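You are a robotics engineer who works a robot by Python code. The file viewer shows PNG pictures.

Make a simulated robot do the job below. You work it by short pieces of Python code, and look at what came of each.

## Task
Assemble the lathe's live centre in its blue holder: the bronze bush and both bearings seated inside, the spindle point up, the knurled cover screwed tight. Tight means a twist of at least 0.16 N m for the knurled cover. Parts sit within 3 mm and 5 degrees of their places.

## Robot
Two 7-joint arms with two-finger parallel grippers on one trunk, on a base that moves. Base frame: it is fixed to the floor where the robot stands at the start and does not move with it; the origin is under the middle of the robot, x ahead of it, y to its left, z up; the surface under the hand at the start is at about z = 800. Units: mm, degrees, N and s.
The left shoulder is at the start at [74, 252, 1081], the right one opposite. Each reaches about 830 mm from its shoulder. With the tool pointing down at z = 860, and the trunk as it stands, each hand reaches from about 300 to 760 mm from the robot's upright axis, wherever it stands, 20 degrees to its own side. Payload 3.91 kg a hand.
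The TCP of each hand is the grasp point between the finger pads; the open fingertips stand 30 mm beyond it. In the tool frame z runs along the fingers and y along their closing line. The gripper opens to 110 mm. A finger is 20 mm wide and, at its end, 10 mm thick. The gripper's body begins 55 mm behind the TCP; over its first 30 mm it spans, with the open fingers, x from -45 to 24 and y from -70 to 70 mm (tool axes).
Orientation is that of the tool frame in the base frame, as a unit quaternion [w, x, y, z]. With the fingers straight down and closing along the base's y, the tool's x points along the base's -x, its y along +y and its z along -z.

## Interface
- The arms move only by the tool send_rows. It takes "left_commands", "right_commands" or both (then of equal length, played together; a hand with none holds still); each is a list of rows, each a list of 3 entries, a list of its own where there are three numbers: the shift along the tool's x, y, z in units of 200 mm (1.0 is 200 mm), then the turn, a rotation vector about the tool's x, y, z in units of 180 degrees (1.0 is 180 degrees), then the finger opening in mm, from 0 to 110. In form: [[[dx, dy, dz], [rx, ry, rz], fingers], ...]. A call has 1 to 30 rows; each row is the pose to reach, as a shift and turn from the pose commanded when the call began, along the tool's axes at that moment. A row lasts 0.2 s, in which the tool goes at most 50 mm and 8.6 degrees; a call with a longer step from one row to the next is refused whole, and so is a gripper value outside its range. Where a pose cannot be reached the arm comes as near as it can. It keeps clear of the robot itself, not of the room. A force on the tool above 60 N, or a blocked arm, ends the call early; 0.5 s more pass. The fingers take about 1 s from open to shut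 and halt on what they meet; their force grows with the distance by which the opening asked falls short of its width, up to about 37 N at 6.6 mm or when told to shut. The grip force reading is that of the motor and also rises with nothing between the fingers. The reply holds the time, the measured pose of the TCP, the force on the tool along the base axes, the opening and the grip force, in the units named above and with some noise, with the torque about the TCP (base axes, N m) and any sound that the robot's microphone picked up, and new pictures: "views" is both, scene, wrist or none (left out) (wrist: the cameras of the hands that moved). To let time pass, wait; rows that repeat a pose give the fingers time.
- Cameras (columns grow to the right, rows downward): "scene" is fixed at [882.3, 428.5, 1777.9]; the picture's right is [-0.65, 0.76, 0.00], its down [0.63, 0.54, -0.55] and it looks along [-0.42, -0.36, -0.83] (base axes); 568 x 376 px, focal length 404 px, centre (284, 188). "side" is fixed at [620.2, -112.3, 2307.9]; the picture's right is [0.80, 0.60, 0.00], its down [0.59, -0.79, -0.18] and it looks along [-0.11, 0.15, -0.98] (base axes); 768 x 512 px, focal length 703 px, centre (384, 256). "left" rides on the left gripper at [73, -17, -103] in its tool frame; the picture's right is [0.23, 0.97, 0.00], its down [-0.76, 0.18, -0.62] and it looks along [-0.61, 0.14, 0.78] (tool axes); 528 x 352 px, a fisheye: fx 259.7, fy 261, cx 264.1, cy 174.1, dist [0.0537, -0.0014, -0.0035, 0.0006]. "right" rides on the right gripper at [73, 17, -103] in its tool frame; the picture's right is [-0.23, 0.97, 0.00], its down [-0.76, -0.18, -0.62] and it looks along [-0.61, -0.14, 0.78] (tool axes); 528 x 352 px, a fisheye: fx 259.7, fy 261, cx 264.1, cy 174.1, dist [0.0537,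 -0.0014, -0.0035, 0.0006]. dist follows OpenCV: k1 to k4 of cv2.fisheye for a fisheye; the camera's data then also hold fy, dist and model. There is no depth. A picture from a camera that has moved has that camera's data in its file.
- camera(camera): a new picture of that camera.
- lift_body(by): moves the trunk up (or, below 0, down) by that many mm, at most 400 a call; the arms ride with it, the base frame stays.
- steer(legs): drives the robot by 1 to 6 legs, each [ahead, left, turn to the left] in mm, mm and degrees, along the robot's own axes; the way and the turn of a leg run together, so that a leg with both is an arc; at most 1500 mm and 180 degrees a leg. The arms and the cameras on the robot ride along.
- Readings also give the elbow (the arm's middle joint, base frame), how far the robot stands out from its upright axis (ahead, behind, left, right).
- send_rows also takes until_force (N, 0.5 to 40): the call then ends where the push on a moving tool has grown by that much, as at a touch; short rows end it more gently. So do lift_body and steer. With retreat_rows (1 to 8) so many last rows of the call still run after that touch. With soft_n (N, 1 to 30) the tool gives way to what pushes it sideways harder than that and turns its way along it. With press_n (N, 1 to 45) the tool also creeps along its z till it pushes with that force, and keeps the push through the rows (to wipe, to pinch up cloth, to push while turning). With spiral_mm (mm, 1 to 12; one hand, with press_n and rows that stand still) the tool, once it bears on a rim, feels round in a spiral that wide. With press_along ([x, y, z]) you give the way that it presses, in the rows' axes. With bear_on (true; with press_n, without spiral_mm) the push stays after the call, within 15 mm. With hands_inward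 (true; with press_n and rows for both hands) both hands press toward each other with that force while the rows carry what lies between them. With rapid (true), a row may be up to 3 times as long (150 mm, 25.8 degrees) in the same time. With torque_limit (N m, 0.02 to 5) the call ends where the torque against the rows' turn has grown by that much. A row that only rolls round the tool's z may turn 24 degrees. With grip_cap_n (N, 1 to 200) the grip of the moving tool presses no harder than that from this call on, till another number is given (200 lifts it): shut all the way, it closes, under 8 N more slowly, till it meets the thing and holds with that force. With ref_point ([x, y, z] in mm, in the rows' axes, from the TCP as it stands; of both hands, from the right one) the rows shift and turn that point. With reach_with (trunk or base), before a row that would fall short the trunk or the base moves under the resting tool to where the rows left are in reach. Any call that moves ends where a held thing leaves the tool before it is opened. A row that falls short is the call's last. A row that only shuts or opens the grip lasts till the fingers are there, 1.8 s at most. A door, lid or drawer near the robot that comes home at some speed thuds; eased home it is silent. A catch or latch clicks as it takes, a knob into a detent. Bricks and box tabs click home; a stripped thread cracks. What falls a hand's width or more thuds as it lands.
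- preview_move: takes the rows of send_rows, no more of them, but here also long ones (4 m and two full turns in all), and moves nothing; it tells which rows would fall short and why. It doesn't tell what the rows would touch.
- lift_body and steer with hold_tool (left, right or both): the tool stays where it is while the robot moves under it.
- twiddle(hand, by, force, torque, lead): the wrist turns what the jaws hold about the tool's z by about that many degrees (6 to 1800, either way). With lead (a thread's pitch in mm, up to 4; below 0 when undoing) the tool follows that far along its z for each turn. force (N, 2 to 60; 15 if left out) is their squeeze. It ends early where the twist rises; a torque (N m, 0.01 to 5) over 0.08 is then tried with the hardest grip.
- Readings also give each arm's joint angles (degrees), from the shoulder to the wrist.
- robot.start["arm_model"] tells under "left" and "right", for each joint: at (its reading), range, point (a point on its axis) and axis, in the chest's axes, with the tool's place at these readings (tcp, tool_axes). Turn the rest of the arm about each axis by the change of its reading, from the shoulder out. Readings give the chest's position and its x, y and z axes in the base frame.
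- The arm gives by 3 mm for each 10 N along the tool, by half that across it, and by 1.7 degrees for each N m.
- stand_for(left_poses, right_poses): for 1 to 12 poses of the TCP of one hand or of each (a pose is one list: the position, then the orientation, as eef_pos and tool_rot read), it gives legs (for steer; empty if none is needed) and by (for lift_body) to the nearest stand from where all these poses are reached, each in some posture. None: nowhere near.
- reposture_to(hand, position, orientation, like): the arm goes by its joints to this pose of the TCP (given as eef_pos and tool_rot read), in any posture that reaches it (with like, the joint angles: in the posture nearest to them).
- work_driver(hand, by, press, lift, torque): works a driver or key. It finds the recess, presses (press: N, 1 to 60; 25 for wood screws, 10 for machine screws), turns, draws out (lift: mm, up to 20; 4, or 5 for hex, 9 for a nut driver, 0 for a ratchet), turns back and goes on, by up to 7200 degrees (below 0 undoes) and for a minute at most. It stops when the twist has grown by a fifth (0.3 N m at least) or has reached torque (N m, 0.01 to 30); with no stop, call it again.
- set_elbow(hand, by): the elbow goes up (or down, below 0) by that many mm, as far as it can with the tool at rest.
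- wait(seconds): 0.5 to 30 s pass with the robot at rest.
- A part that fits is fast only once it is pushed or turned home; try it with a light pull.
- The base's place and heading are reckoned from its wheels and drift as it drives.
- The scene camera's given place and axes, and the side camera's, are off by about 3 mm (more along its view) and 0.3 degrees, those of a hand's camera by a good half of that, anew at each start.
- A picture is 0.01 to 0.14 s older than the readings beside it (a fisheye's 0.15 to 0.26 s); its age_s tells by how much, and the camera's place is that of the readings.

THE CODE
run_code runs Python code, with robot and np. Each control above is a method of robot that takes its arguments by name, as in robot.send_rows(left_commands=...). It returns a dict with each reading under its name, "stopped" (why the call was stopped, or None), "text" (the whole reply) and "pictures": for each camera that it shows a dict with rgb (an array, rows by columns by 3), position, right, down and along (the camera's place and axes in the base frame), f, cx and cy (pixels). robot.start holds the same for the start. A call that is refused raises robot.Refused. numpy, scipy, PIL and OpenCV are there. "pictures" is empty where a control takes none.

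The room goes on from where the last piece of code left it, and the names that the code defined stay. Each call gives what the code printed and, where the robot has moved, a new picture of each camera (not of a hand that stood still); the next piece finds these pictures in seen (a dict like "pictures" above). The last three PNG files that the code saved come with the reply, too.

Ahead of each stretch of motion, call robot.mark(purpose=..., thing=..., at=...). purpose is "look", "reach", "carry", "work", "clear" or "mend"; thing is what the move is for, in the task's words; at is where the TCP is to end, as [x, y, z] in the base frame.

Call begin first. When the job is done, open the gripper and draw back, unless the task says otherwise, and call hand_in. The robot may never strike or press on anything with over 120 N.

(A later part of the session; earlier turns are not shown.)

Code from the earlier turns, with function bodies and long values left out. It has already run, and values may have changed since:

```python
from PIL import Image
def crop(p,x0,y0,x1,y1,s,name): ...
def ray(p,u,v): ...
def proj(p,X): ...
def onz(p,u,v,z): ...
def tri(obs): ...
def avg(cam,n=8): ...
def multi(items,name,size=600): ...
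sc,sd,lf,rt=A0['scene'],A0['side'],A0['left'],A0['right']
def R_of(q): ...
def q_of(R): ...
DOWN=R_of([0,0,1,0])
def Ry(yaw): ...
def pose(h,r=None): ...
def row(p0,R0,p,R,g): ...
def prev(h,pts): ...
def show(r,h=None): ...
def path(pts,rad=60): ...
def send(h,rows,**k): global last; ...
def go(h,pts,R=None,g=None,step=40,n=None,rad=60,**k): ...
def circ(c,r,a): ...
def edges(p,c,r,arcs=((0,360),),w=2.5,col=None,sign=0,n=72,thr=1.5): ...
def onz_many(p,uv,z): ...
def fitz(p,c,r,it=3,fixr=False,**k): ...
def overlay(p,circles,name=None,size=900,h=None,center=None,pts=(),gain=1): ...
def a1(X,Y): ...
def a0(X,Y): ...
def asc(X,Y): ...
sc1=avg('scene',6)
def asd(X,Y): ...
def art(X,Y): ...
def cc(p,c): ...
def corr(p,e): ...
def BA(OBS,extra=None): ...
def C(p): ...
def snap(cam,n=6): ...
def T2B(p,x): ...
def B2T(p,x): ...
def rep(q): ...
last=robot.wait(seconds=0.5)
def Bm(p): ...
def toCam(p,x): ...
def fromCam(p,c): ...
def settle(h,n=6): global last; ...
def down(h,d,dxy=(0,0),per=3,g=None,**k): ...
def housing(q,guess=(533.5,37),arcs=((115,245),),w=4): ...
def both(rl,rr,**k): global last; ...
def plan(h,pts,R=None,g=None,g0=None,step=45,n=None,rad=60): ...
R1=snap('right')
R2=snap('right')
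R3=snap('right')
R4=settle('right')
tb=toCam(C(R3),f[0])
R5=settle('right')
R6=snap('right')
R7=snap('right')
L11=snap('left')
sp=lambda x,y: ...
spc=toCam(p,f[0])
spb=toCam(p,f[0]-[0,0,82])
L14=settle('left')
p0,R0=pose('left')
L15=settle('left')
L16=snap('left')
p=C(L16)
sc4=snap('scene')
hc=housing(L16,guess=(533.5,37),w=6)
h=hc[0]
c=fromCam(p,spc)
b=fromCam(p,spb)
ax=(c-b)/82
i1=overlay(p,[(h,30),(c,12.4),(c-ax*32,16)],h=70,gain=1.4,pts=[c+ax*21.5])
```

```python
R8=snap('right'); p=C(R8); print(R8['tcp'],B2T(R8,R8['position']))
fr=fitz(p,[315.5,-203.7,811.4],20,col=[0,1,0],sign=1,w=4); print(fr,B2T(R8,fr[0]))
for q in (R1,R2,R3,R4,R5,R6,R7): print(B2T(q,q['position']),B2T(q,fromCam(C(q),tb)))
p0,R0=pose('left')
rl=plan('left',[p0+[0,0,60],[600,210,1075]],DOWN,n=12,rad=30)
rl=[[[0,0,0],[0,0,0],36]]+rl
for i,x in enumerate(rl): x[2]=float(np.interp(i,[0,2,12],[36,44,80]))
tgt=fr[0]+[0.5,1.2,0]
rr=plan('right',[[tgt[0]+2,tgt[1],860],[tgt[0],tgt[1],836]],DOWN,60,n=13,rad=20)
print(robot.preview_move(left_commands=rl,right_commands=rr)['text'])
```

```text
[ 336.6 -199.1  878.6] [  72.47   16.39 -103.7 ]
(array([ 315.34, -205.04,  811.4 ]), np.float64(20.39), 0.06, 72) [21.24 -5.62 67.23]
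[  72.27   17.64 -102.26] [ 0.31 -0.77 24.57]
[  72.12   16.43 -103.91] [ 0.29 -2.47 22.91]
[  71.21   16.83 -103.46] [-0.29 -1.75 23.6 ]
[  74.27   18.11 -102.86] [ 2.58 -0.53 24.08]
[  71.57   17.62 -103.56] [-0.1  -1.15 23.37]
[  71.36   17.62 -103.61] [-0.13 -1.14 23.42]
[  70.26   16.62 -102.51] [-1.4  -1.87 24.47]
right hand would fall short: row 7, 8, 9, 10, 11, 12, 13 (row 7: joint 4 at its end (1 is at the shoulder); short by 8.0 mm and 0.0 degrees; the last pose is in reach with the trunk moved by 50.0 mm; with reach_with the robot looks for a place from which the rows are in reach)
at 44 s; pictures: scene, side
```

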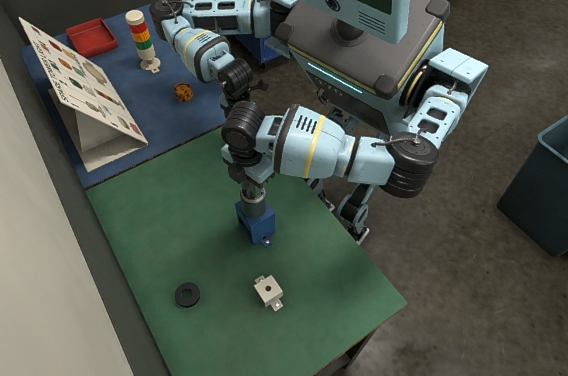

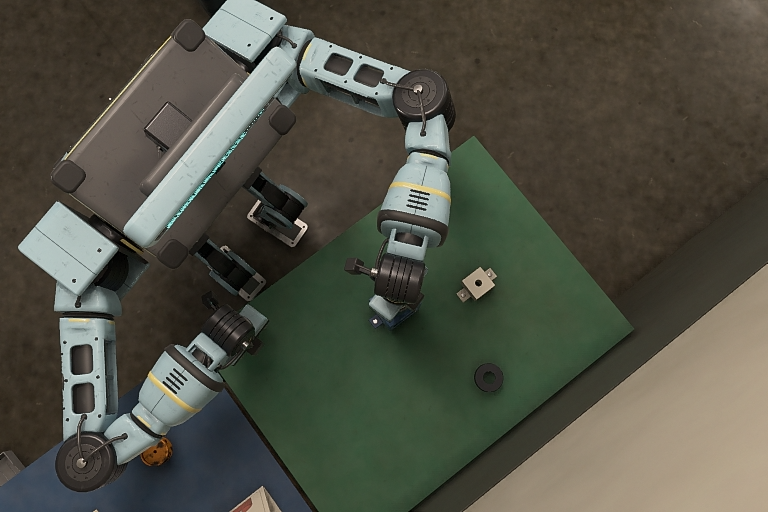

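```python
robot.mark(purpose='clear',thing='spindle',at=[600,200,1040])
p0,R0=pose('left')
rl=plan('left',[p0+[0,0,70],[600,200,1040]],DOWN,n=11,rad=28)
rl=[[[0,0,0],[0,0,0],36]]+rl
for i,x in enumerate(rl): x[2]=float(np.interp(i,[0,2,11],[36,44,80]))
print([np.round(np.array(x[0])*200,0) for x in rl])
send('left',rl)
robot.mark(purpose='reach',thing='red-sealed ball bearing',at=[315.8,-203.8,836])
rr=plan('right',[[tgt[0]+2,tgt[1],862],[tgt[0],tgt[1],837]],DOWN,60,n=7,rad=20)
r=send('right',rr,reach_with='trunk'); print(r['chest axes'],r['trunk travel left (down, up)'],r['left_eef_pos'])
R9=snap('right'); p=C(R9); print(B2T(R9,R9['position']))
fr=fitz(p,[315.5,-204.5,811.4],20,col=[0,1,0],sign=1,w=5); print(fr,B2T(R9,fr[0]))
```

```text
[array([0, 0, 0]), array([-0., -0., -2.]), array([ -0.,  -0., -11.]), array([ -0.,  -0., -31.]), array([ -2.,   5., -60.]), array([-16.,  39., -58.]), array([-30.,  75., -47.]), array([-44., 109., -36.]), array([-54., 136., -28.]), array([-62., 154., -22.]), array([-65., 163., -20.]), array([-65., 164., -19.])]
t 46.7 stopped: None
left [600.2, 199.5, 1039.6] rot [-0.11  0.11  0.11] F [0.0, -0.2, -1.0] T [-0.01, 0.01, -0.01] w 80.1 gf 0.1 q [138.1, 29.8, -92.2, 73.6, -77.4, 100.1, -135.4]
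  | left joints allow a turn about the tool's z of: [30.0, -320.0]
  | chest position: [56.9, -0.5, 1092.9]
t 50.7 stopped: None
right [314.6, -205.4, 836.1] rot [-0.34 -0.   -0.34] F [-0.4, 0.8, -0.6] T [0.0, 0.05, -0.02] w 58.8 gf 0.1 q [107.1, 54.2, -103.0, 140.4, 69.5, -81.7, 88.7]
  | right joints allow a turn about the tool's z of: [90.0, -270.0]
  | moved under the tool (ahead, left, up): [0.0, 0.0, 50.0]
  | chest position: [47.4, -1.4, 1138.6]
[[0.8874, 0.0, -0.461], [0.0, 1.0, 0.0], [0.461, 0.0, 0.8874]] [-395.0, 120.0] [599.4, 201.0, 1089.3]
[  71.61   17.65 -103.31]
(array([ 315.02, -205.26,  811.4 ]), np.float64(20.31), 0.07, 72) [-0.42  0.29 24.7 ]
at 51 s; pictures: scene, right, left, side
```

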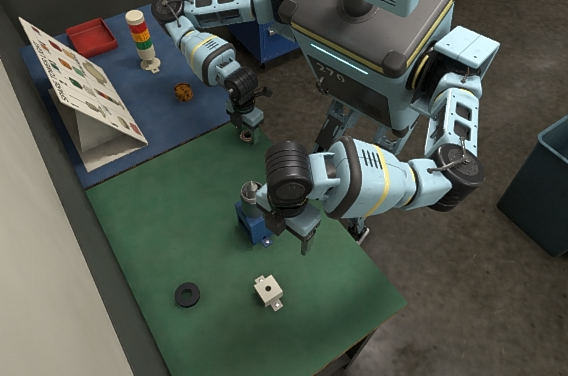

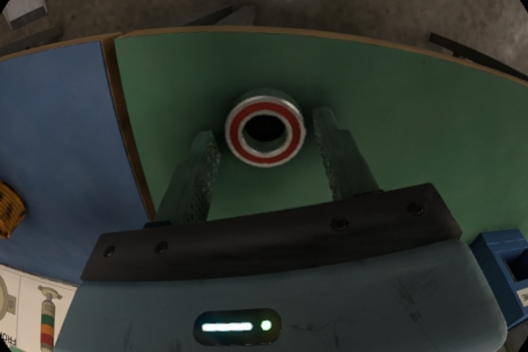

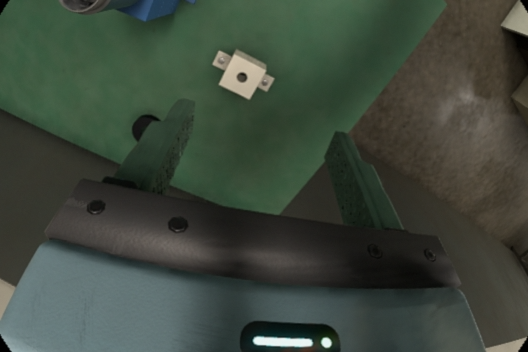

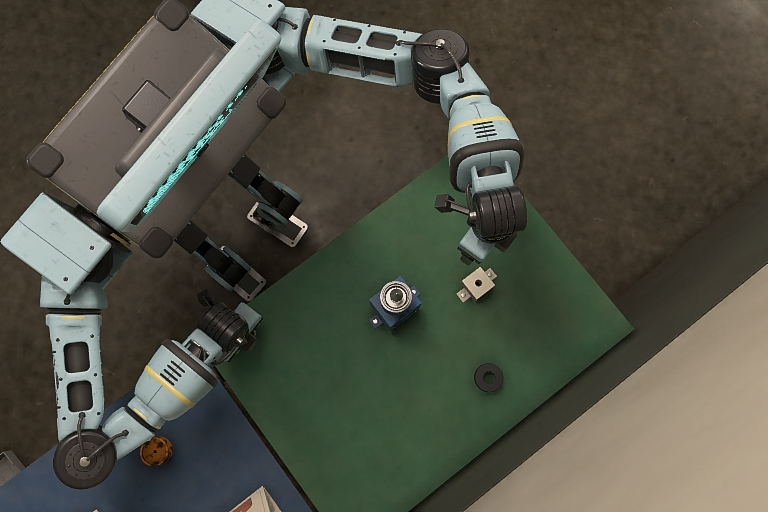

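```python
p0,R0=pose('right')
send('right',[row(p0,R0,p0+[0.2,1.2,-0.8],R0,54),row(p0,R0,p0+[0.2,1.2,-0.8],R0,0)],grip_cap_n=35)
R10=snap('right'); p=C(R10); print(B2T(R10,R10['position']))
fr=fitz(p,[315.5,-204.5,811.4],20.3,col=[0,1,0],sign=1,w=4); print(fr,B2T(R10,fr[0]))
rb=toCam(p,fr[0])
overlay(p,[(fr[0],fr[1]),(fr[0],23.5),(fr[0]-[0,0,12],23.5),(fr[0],12.5)],'a.png',gain=1.8,h=75)
rows=plan('right',[[318,-204,880],[450,-70,1095],[534,35.5,1092],[534,35.5,1066]],DOWN,rad=70,n=20)
print(robot.preview_move(right_commands=rows)['text'])
```

```text
t 51.7 stopped: None
right [315.4, -203.6, 836.2] rot [-0.23 -0.   -0.11] F [-0.6, 0.3, -1.2] T [0.0, -0.01, -0.06] w 45.6 gf 36.6 q [107.0, 54.0, -102.9, 140.2, 69.5, -81.6, 88.5]
  | right joints allow a turn about the tool's z of: [90.0, -270.0]
  | chest position: [47.4, -1.4, 1138.6]
[  72.44   17.44 -103.47]
(array([ 314.62, -205.08,  811.4 ]), np.float64(20.4), 0.08, 72) [ 0.78 -1.38 24.81]
every row is in reach
at 52 s; pictures: scene, right, side, a.png
```

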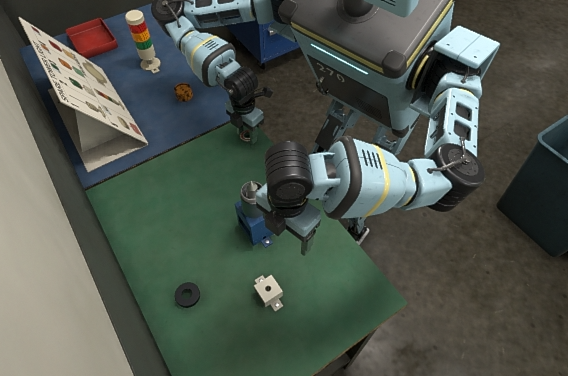

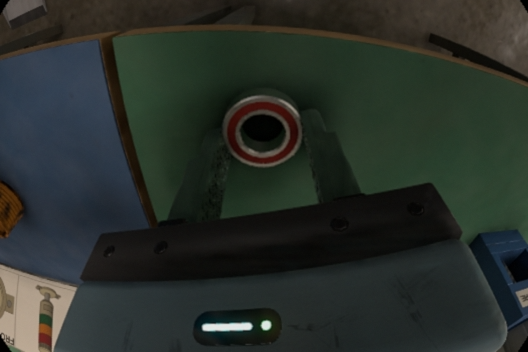

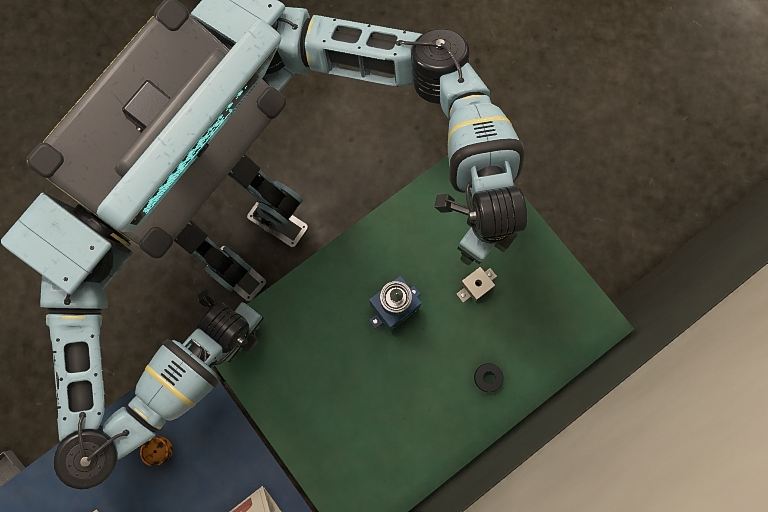

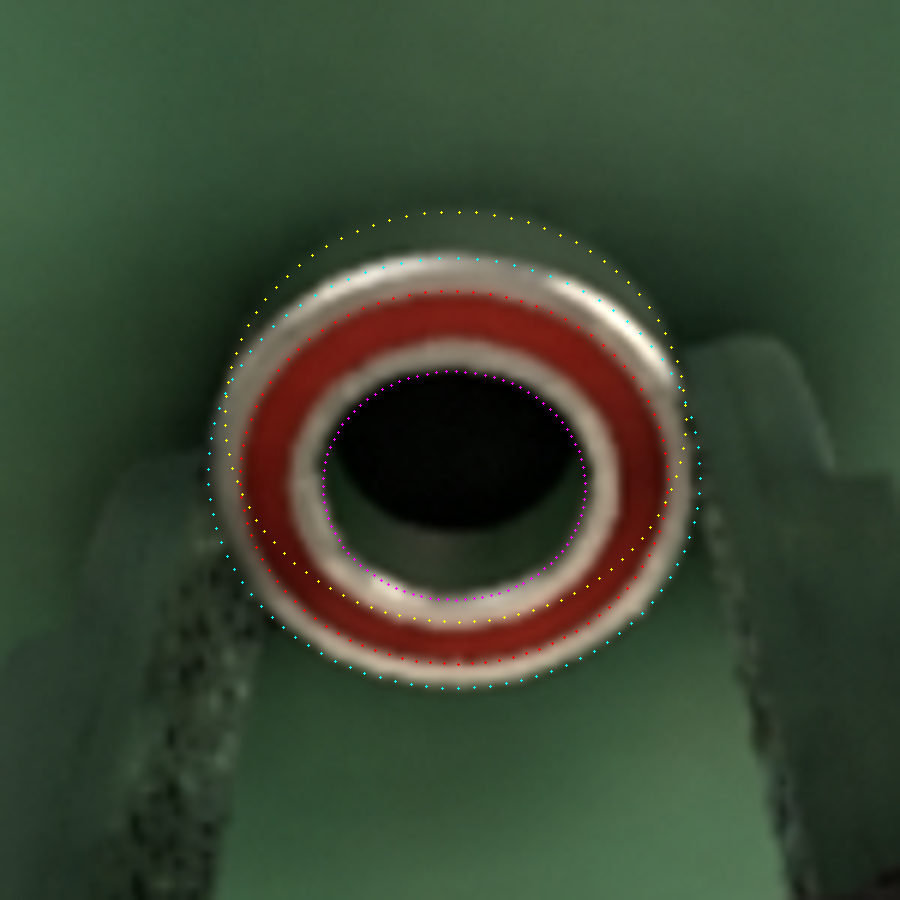

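```python
robot.mark(purpose='carry',thing='red-sealed ball bearing',at=[534.5,35.7,1019])
go('right',[[318,-204,880],[450,-70,1095],[534.5,35.7,1095],[534.5,35.7,1052]],DOWN,rad=70,n=20)
R11=settle('right'); p=C(R11); sc4=snap('scene')
hc=housing(R11,guess=(533.5,35),w=6); print('housing',hc); h=hc[0]
c=fromCam(p,rb); fr=fitz(p,c,20.4,col=[0,1,0],sign=1,w=3); print(c,fr)
i1=overlay(p,[(h,30),(c,20.4),(c-[0,0,12],23.5),(h+[0,0,28.6],12.4)],h=75,gain=1.5,pts=[h+[0,0,50]])
multi([(sc4,253,185,30)],'b.png',900)
Image.fromarray(np.hstack([i1,np.array(Image.open('b.png'))])).save('b.png')
```

```text
t 56.0 stopped: None
right [534.7, 36.2, 1052.7] rot [ 0.   -0.23 -0.11] F [0.3, 0.1, -1.0] T [-0.04, 0.0, 0.02] w 45.6 gf 36.5 q [128.8, 2.4, -87.1, 69.3, 99.4, -97.1, 67.9]
  | right joints allow a turn about the tool's z of: [120.0, -240.0]
  | chest position: [48.7, 0.2, 1138.4]
settled [534.6, 36.2, 1052.7] [ 0.   -0.23 -0.11] [-0.81, -0.06, -0.74] 45.6 []
housing (array([533.79,  34.39, 975.44]), np.float64(29.99), 0.07, 26)
[ 533.37   33.09 1026.8 ] (array([ 533.51,   33.05, 1026.8 ]), np.float64(20.4), 0.06, 72)
at 57 s; pictures: scene, right, side, b.png
```

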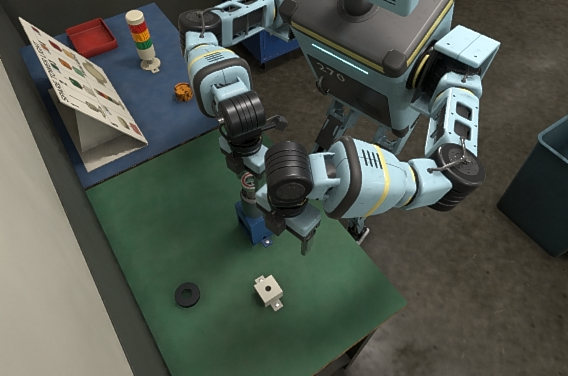

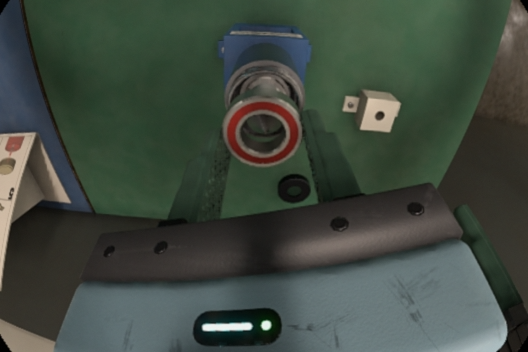

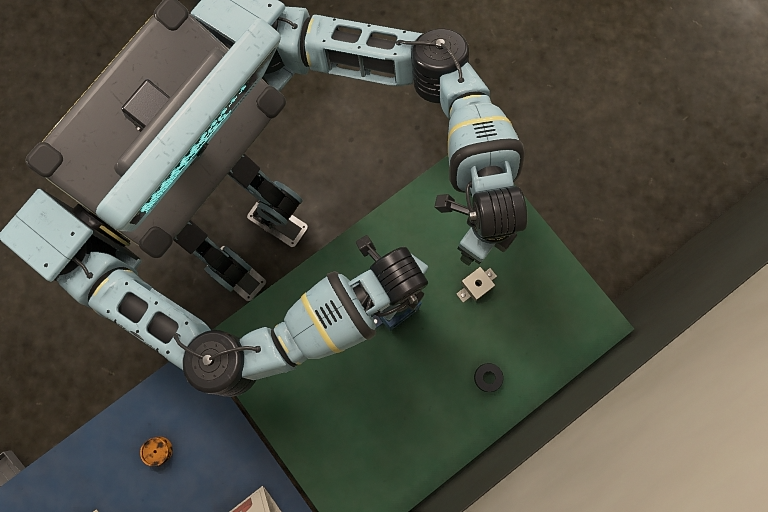

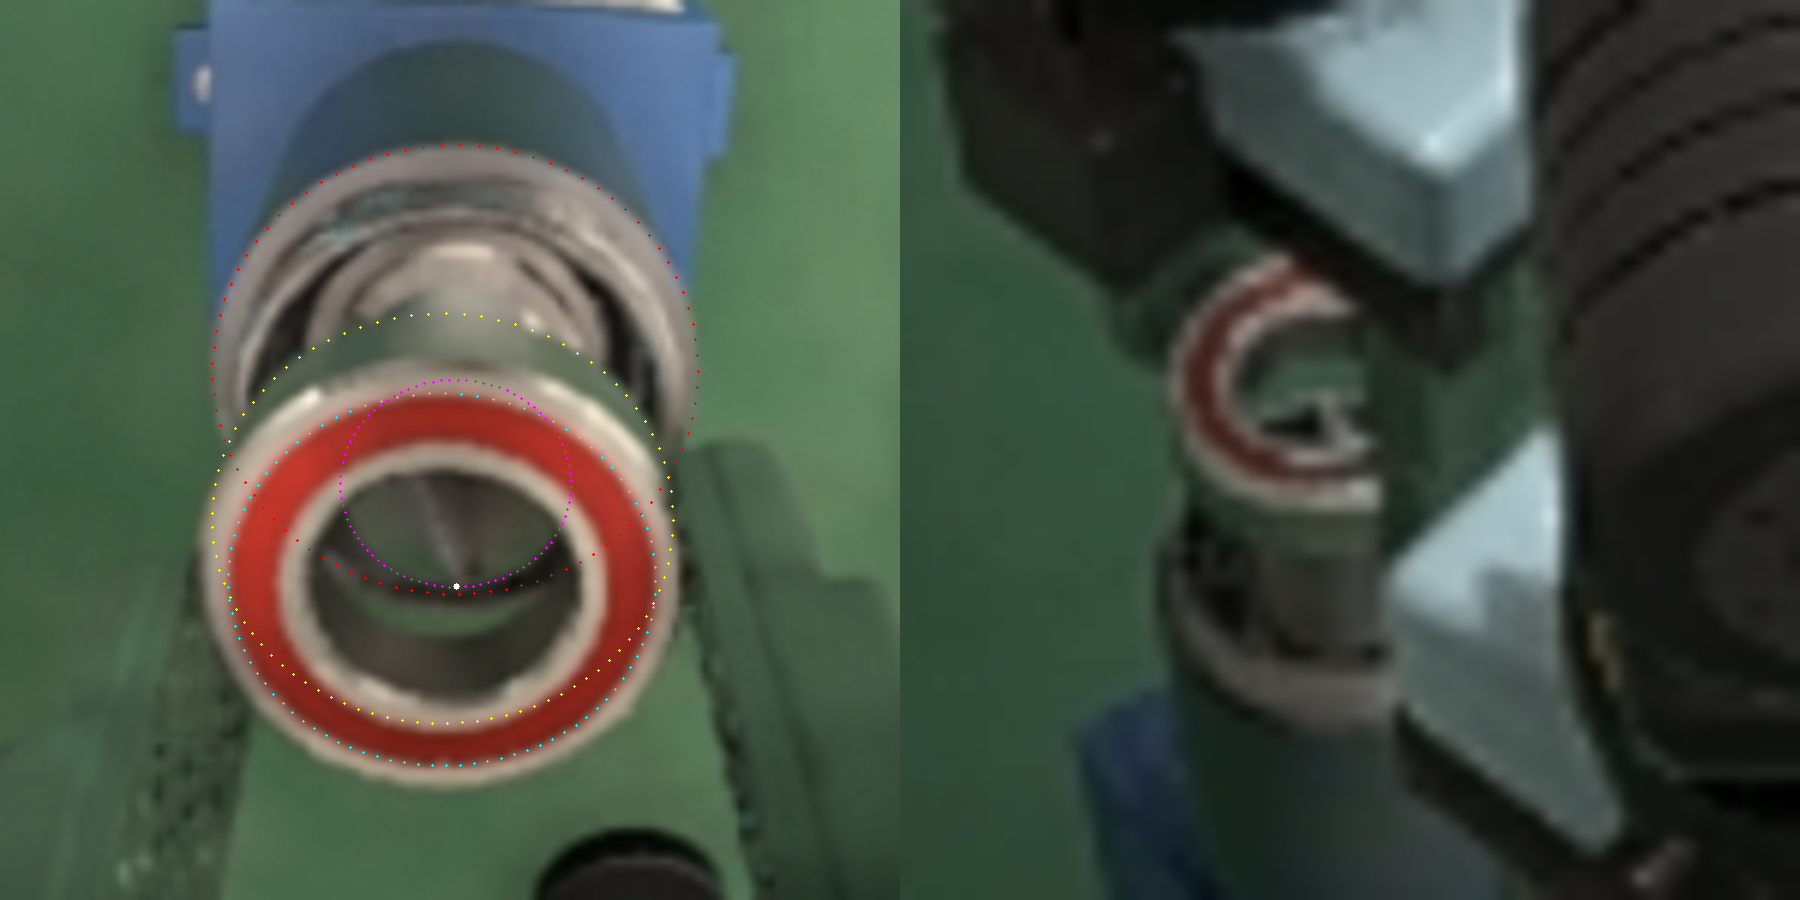

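```python
p0,R0=pose('right')
zs=np.arange(3,37,3)
r=send('right',[row(p0,R0,p0+np.array([0.3*min(1,z/6),1.4*min(1,z/6),-z]),R0,0) for z in zs],until_force=6)
R12=snap('right'); p=C(R12); sc4=snap('scene')
hc=housing(R12,guess=(533.5,35),w=6); print('housing',hc); h=hc[0]
c=fromCam(p,rb); fr=fitz(p,c,20.4,col=[0,1,0],sign=1,w=3); print(c,fr)
i1=overlay(p,[(h,30),(c,20.4),(c-[0,0,12],23.5),(h+[0,0,28.6],12.4)],h=75,gain=1.5,pts=[h+[0,0,50]])
multi([(sc4,253,185,30)],'b.png',900)
Image.fromarray(np.hstack([i1,np.array(Image.open('b.png'))])).save('b.png')
```

```text
t 59.4 stopped: stopped in row 12 (right hand): the force on the tool changed by as much as was asked; the commanded pose now lies on the row's line, as far along as the tool got
right [535.2, 36.7, 1023.5] rot [ 0.46  0.   -0.11] F [-0.3, -0.5, -1.2] T [-0.02, 0.01, -0.03] w 45.6 gf 37.3 q [126.5, 2.8, -88.9, 70.6, 98.4, -94.2, 68.4]
  | right joints allow a turn about the tool's z of: [100.0, -240.0]
  | chest position: [48.6, 0.2, 1138.7]
  | stopped in row 12 (right hand): the force on the tool changed by as much as was asked; the commanded pose now lies on the row's line, as far along as the tool got
housing (array([534.94,  33.43, 975.4 ]), np.float64(29.98), 0.01, 26)
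[534.71  33.7  998.86] (array([534.83,  33.69, 998.86]), np.float64(20.36), 0.06, 72)
at 59 s; pictures: scene, right, side, b.png
```

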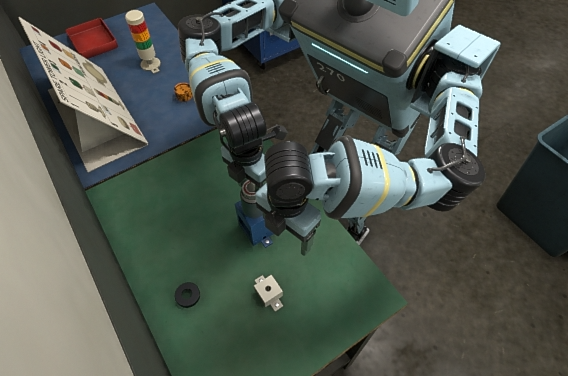

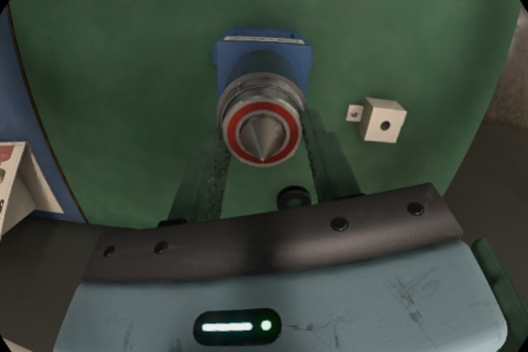

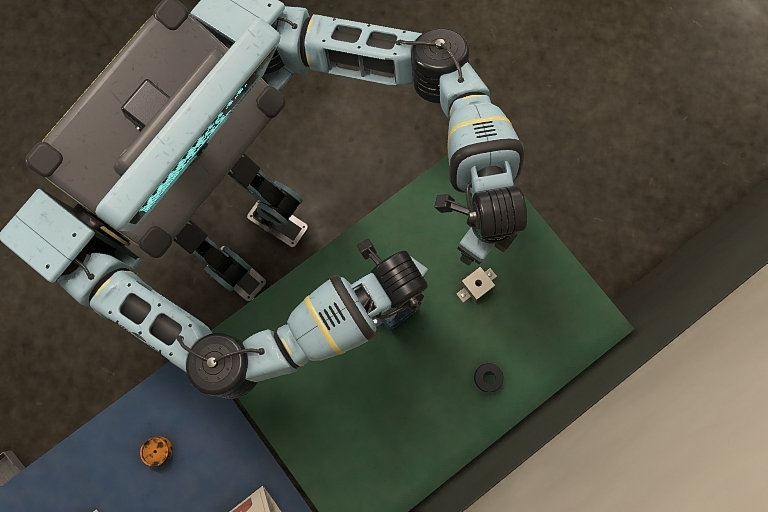

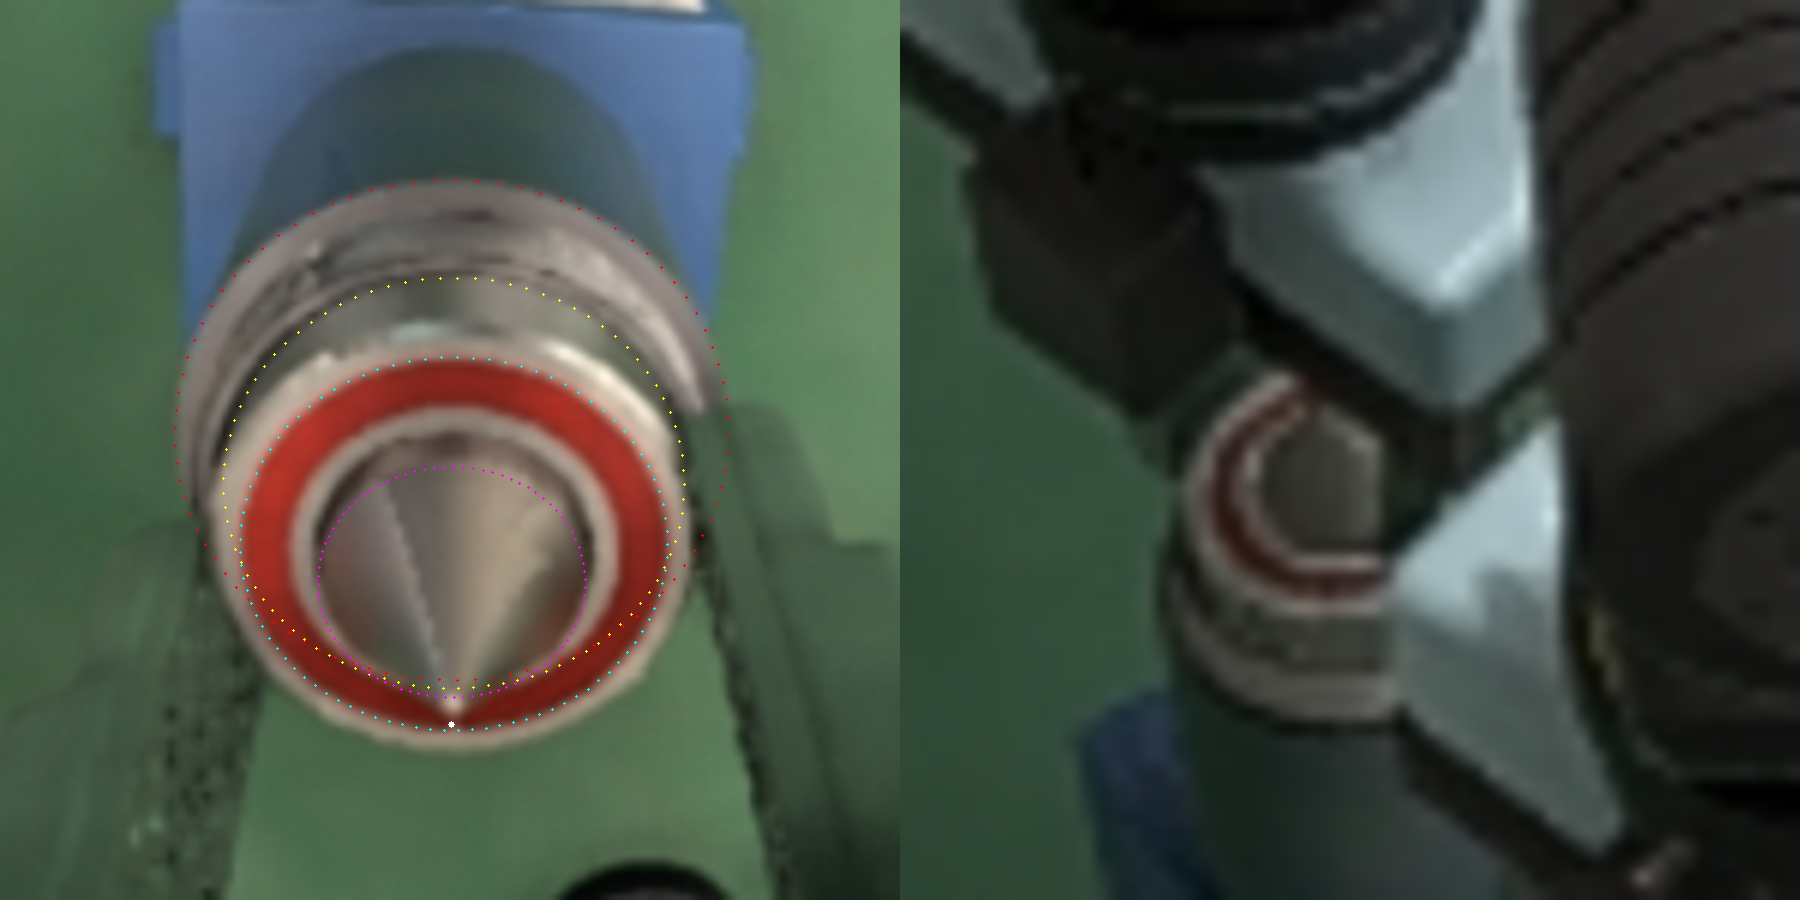

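```python
p0,R0=pose('right')
r=send('right',[row(p0,R0,p0+np.array([0.15,-0.6,-z]),R0,0) for z in (-0.3,1.5,3.5,5.5,7.5,9)],until_force=6)
R12=snap('right'); p=C(R12); sc4=snap('scene')
hc=housing(R12,guess=(533.5,35),w=6); print('housing',hc); h=hc[0]
c=fromCam(p,rb); fr=fitz(p,c,20.4,col=[0,1,0],sign=1,w=3); print(c,fr)
i1=overlay(p,[(h,30),(c,20.4),(c-[0,0,12],23.5),(h+[0,0,28.6],12.4)],h=75,gain=1.5,pts=[h+[0,0,50]])
multi([(sc4,253,185,30)],'b.png',900)
Image.fromarray(np.hstack([i1,np.array(Image.open('b.png'))])).save('b.png')
```

```text
t 61.3 stopped: stopped in row 6 (right hand): the force on the tool changed by as much as was asked; the commanded pose now lies on the row's line, as far along as the tool got
right [534.7, 35.7, 1018.8] rot [ 0.34 -0.11 -0.11] F [0.5, 0.4, 0.1] T [0.0, -0.01, 0.02] w 45.6 gf 36.5 q [126.1, 2.8, -88.9, 70.8, 97.9, -94.0, 68.5]
  | right joints allow a turn about the tool's z of: [100.0, -240.0]
  | chest position: [48.6, 0.2, 1138.6]
  | stopped in row 6 (right hand): the force on the tool changed by as much as was asked; the commanded pose now lies on the row's line, as far along as the tool got
housing (array([534.94,  34.68, 974.11]), np.float64(29.72), 0.05, 26)
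[534.79  34.66 993.74] (array([534.94,  34.62, 993.74]), np.float64(20.38), 0.06, 72)
at 61 s; pictures: scene, right, side, b.png
```

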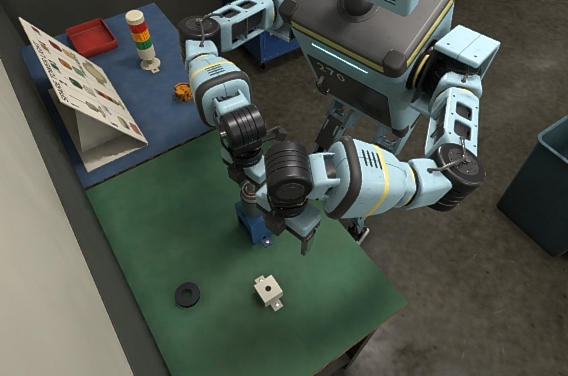

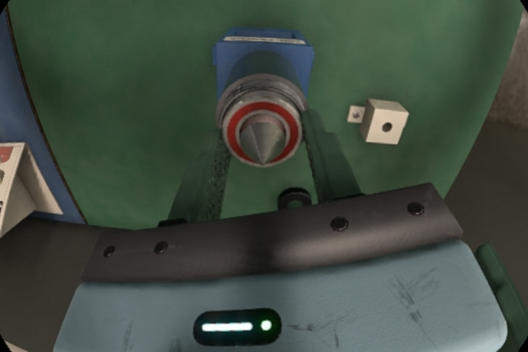

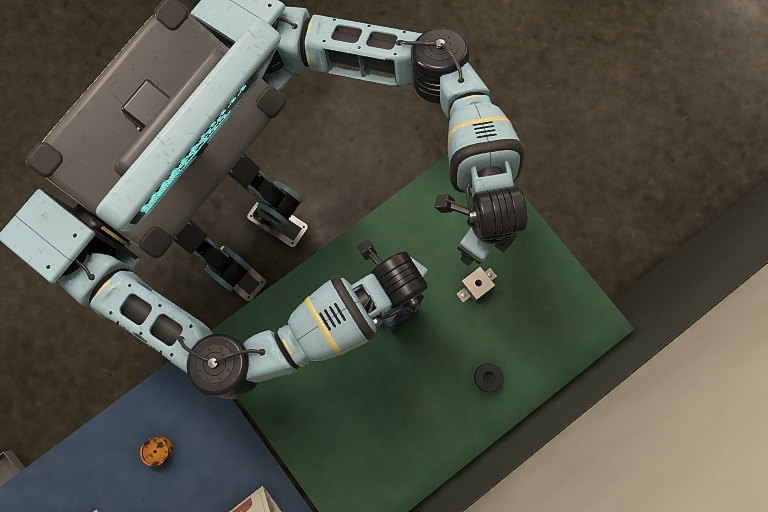

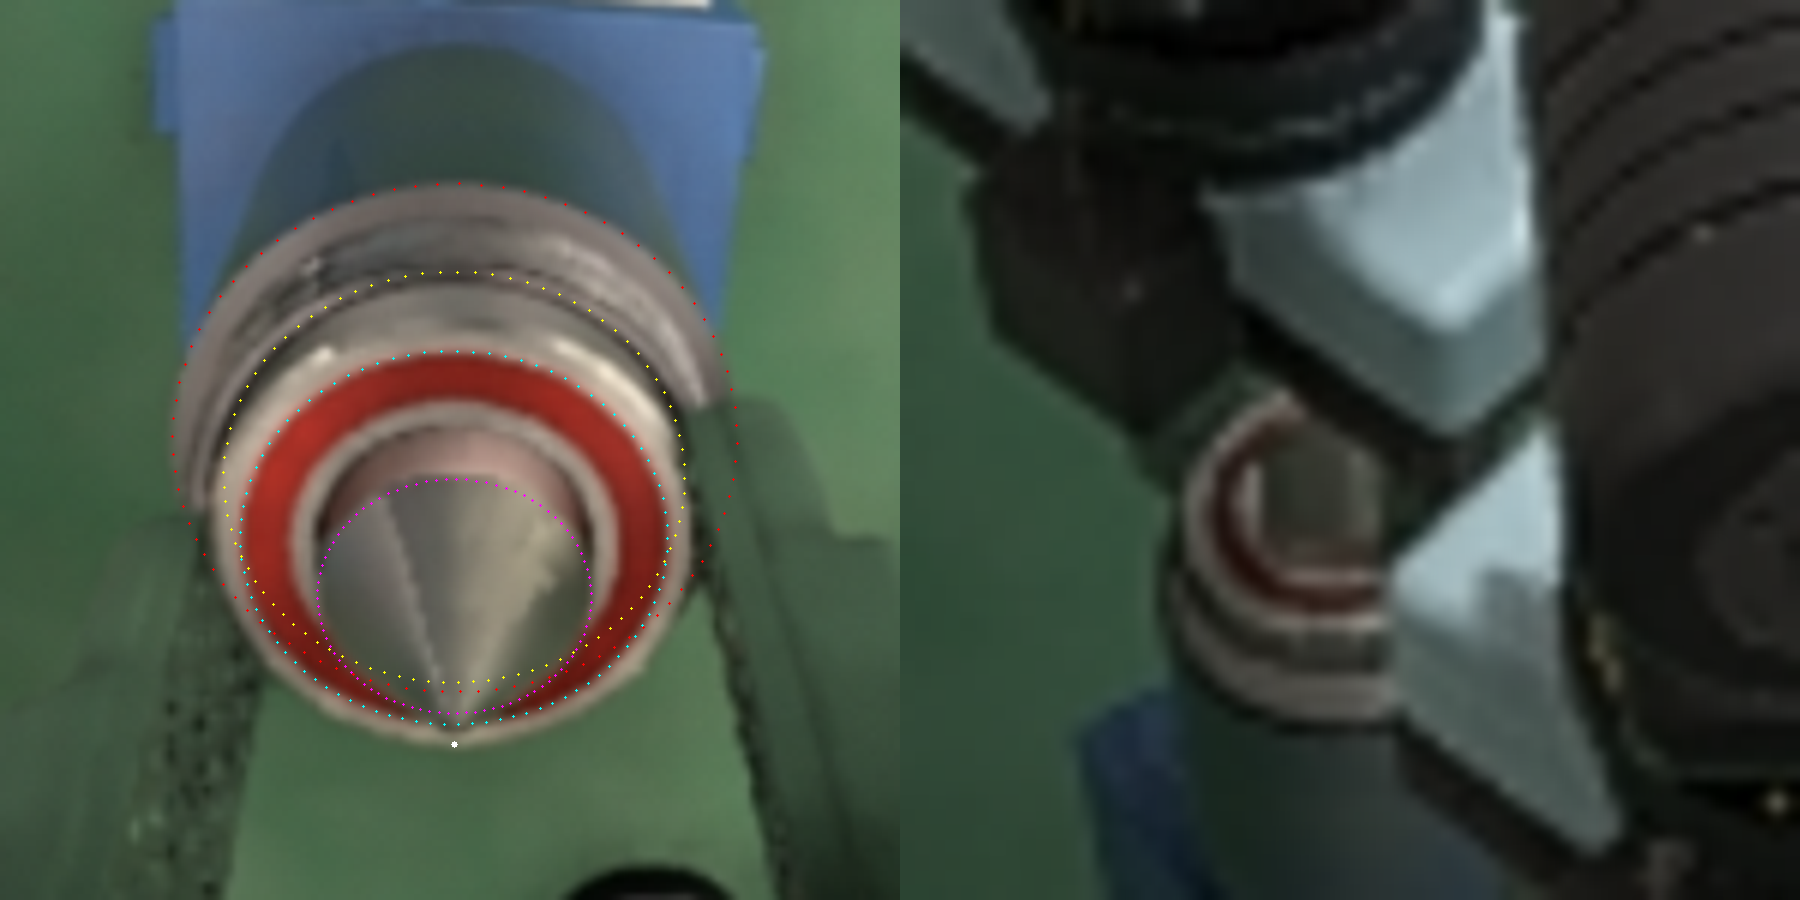

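```python
robot.mark(purpose='clear',thing='red-sealed ball bearing',at=[534.7,35.7,1019])
r=send('right',[[[0,0,0],[0,0,0],55]]*2)
R13=snap('right'); p=C(R13); sc4=snap('scene')
hc=housing(R13,guess=(534.5,34.5),w=6); print('housing',hc); h=hc[0]
for dz in (8,10,12):
    print(dz,fitz(p,h+[0,0,dz],20.4,col=[0,1,0],sign=1,w=3,arcs=((50,310),)))
i1=overlay(p,[(h,30),(h+[0,0,9],20.4),(h+[0,0,28.6],12.4)],h=75,gain=1.5,pts=[h+[0,0,50]])
multi([(sc4,253,185,30)],'b.png',900)
Image.fromarray(np.hstack([i1,np.array(Image.open('b.png'))])).save('b.png')
```

```text
t 62.1 stopped: None
right [534.7, 35.7, 1018.8] rot [ 0.34 -0.11 -0.11] F [0.0, -0.9, 0.9] T [0.02, -0.01, -0.01] w 54.6 gf 0.1 q [126.1, 2.8, -88.9, 70.8, 97.9, -94.0, 68.5]
  | left_mean force: [-0.1, -0.19, -0.17]
  | right_mean force: [0.18, -0.02, -0.12]
  | right joints allow a turn about the tool's z of: [100.0, -240.0]
  | chest position: [48.6, 0.2, 1138.7]
housing (array([535.02,  34.67, 973.76]), np.float64(29.65), 0.06, 26)
8 (array([537.01,  34.33, 981.76]), np.float64(20.94), 0.07, 52)
10 (array([535.96,  34.58, 983.76]), np.float64(20.64), 0.06, 52)
12 (array([534.89,  34.83, 985.76]), np.float64(20.34), 0.06, 52)
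at 62 s; pictures: scene, right, side, b.png
```

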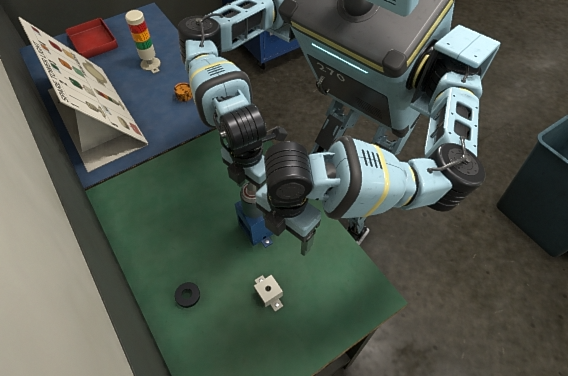

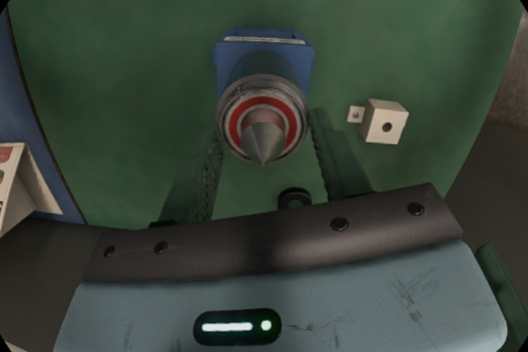

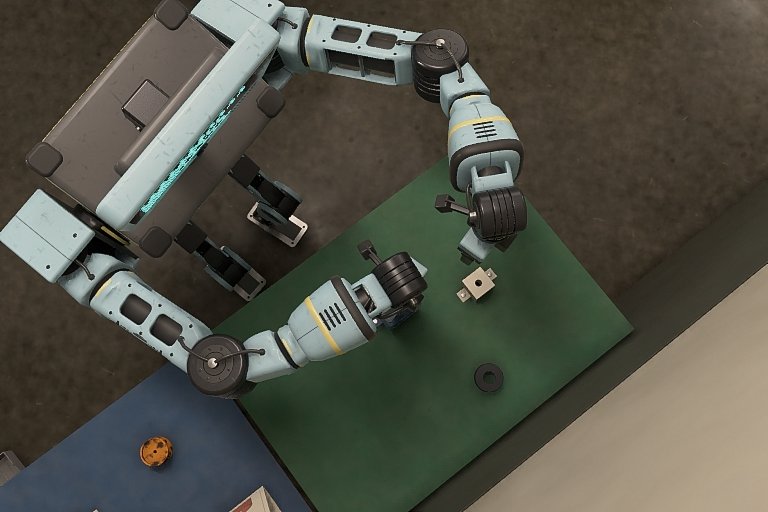

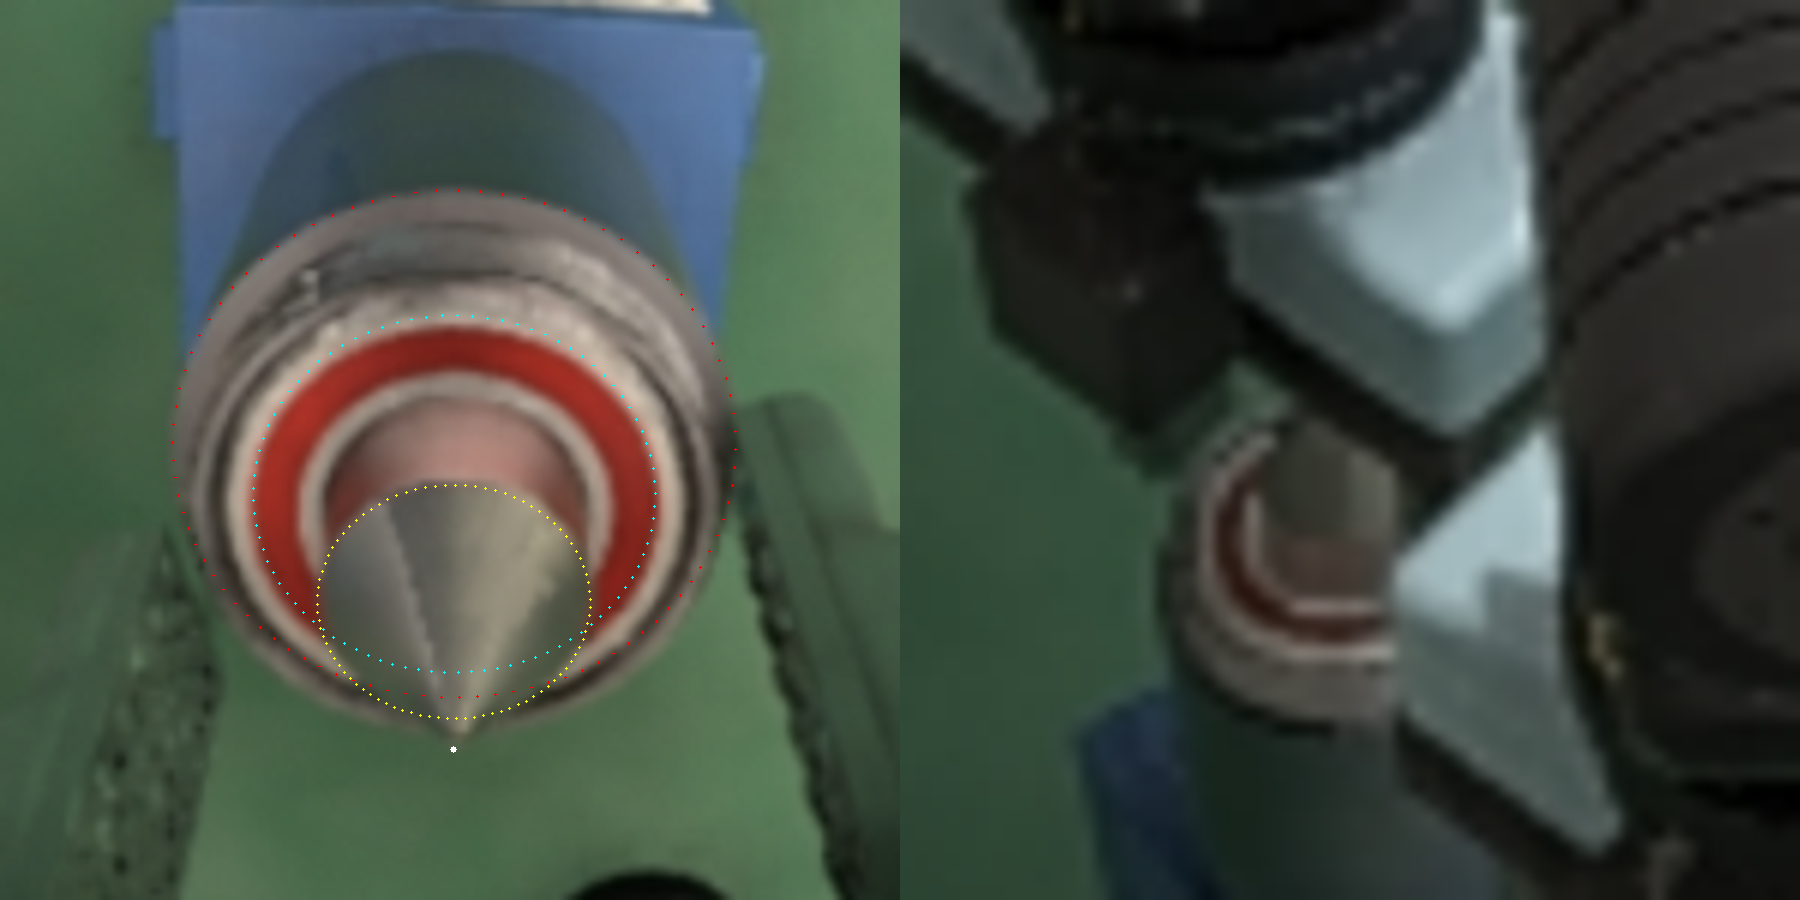

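```python
for nm,q in (('L11',L11),('R11',R11),('sd',sd),('sc',sc)):
    for z in (812,815):
        try: print(nm,z,fitz(C(q),[782,34,z],30,arcs={'L11':((-120,50),),'R11':((-80,80),),'sd':((-40,130),),'sc':((170,340),)}[nm],col=[0,1,0],sign=1,w=4))
        except Exception as e: print(e)
i1=overlay(C(L11),[([782,34,814],30),([782,34,799.4],30),([782,34,814],13.5)],gain=2.5)
i2=overlay(C(R11),[([782,34,814],30),([782,34,799.4],30),([782,34,814],13.5)],gain=2.5)
Image.fromarray(np.hstack([i1,i2])).save('a.png')
sd3=snap('side')
multi([(sd3,240,230,90),(sc1,350,165,85)],'b.png',900)
for adv in ((170,110),(150,130)):
    o=np.array([adv[0],adv[1],0])
    pts=[([535,36,1075],0),([782,34,880]-o,0),([782,34,833]-o,0),([700,34,1090]-o,60),([534,36,1100]-o,170),([534,36,1012]-o,170),([534,36,1012]-o,60),([534,36,1012]-o,-30),([534,36,1012]-o,-70)]
    print(adv,prev('right',pts))
print(last['stands out'],last['robot x, y, heading'])
```

```text
L11 812 (array([782.73,  33.35, 812.  ]), np.float64(29.69), 0.14, 34)
L11 815 (array([780.22,  34.97, 815.  ]), np.float64(29.35), 0.14, 34)
R11 812 (array([780.93,  31.92, 812.  ]), np.float64(29.51), 0.01, 32)
R11 815 (array([778.1 ,  32.08, 815.  ]), np.float64(29.28), 0.05, 32)
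sd 812 (array([782.01,  32.57, 812.  ]), np.float64(30.75), 0.25, 34)
sd 815 (array([781.71,  32.25, 815.  ]), np.float64(30.69), 0.25, 34)
sc 812 (array([782.03,  33.32, 812.  ]), np.float64(30.23), 0.26, 34)
sc 815 (array([782.35,  34.54, 815.  ]), np.float64(30.13), 0.25, 34)
(170, 110) every row is in reach
(150, 130) every row is in reach
[653.0, 293.0, 455.0, 314.0] [3.3, 2.2, -0.1]
at 62 s; pictures: scene, side, a.png, b.png
```

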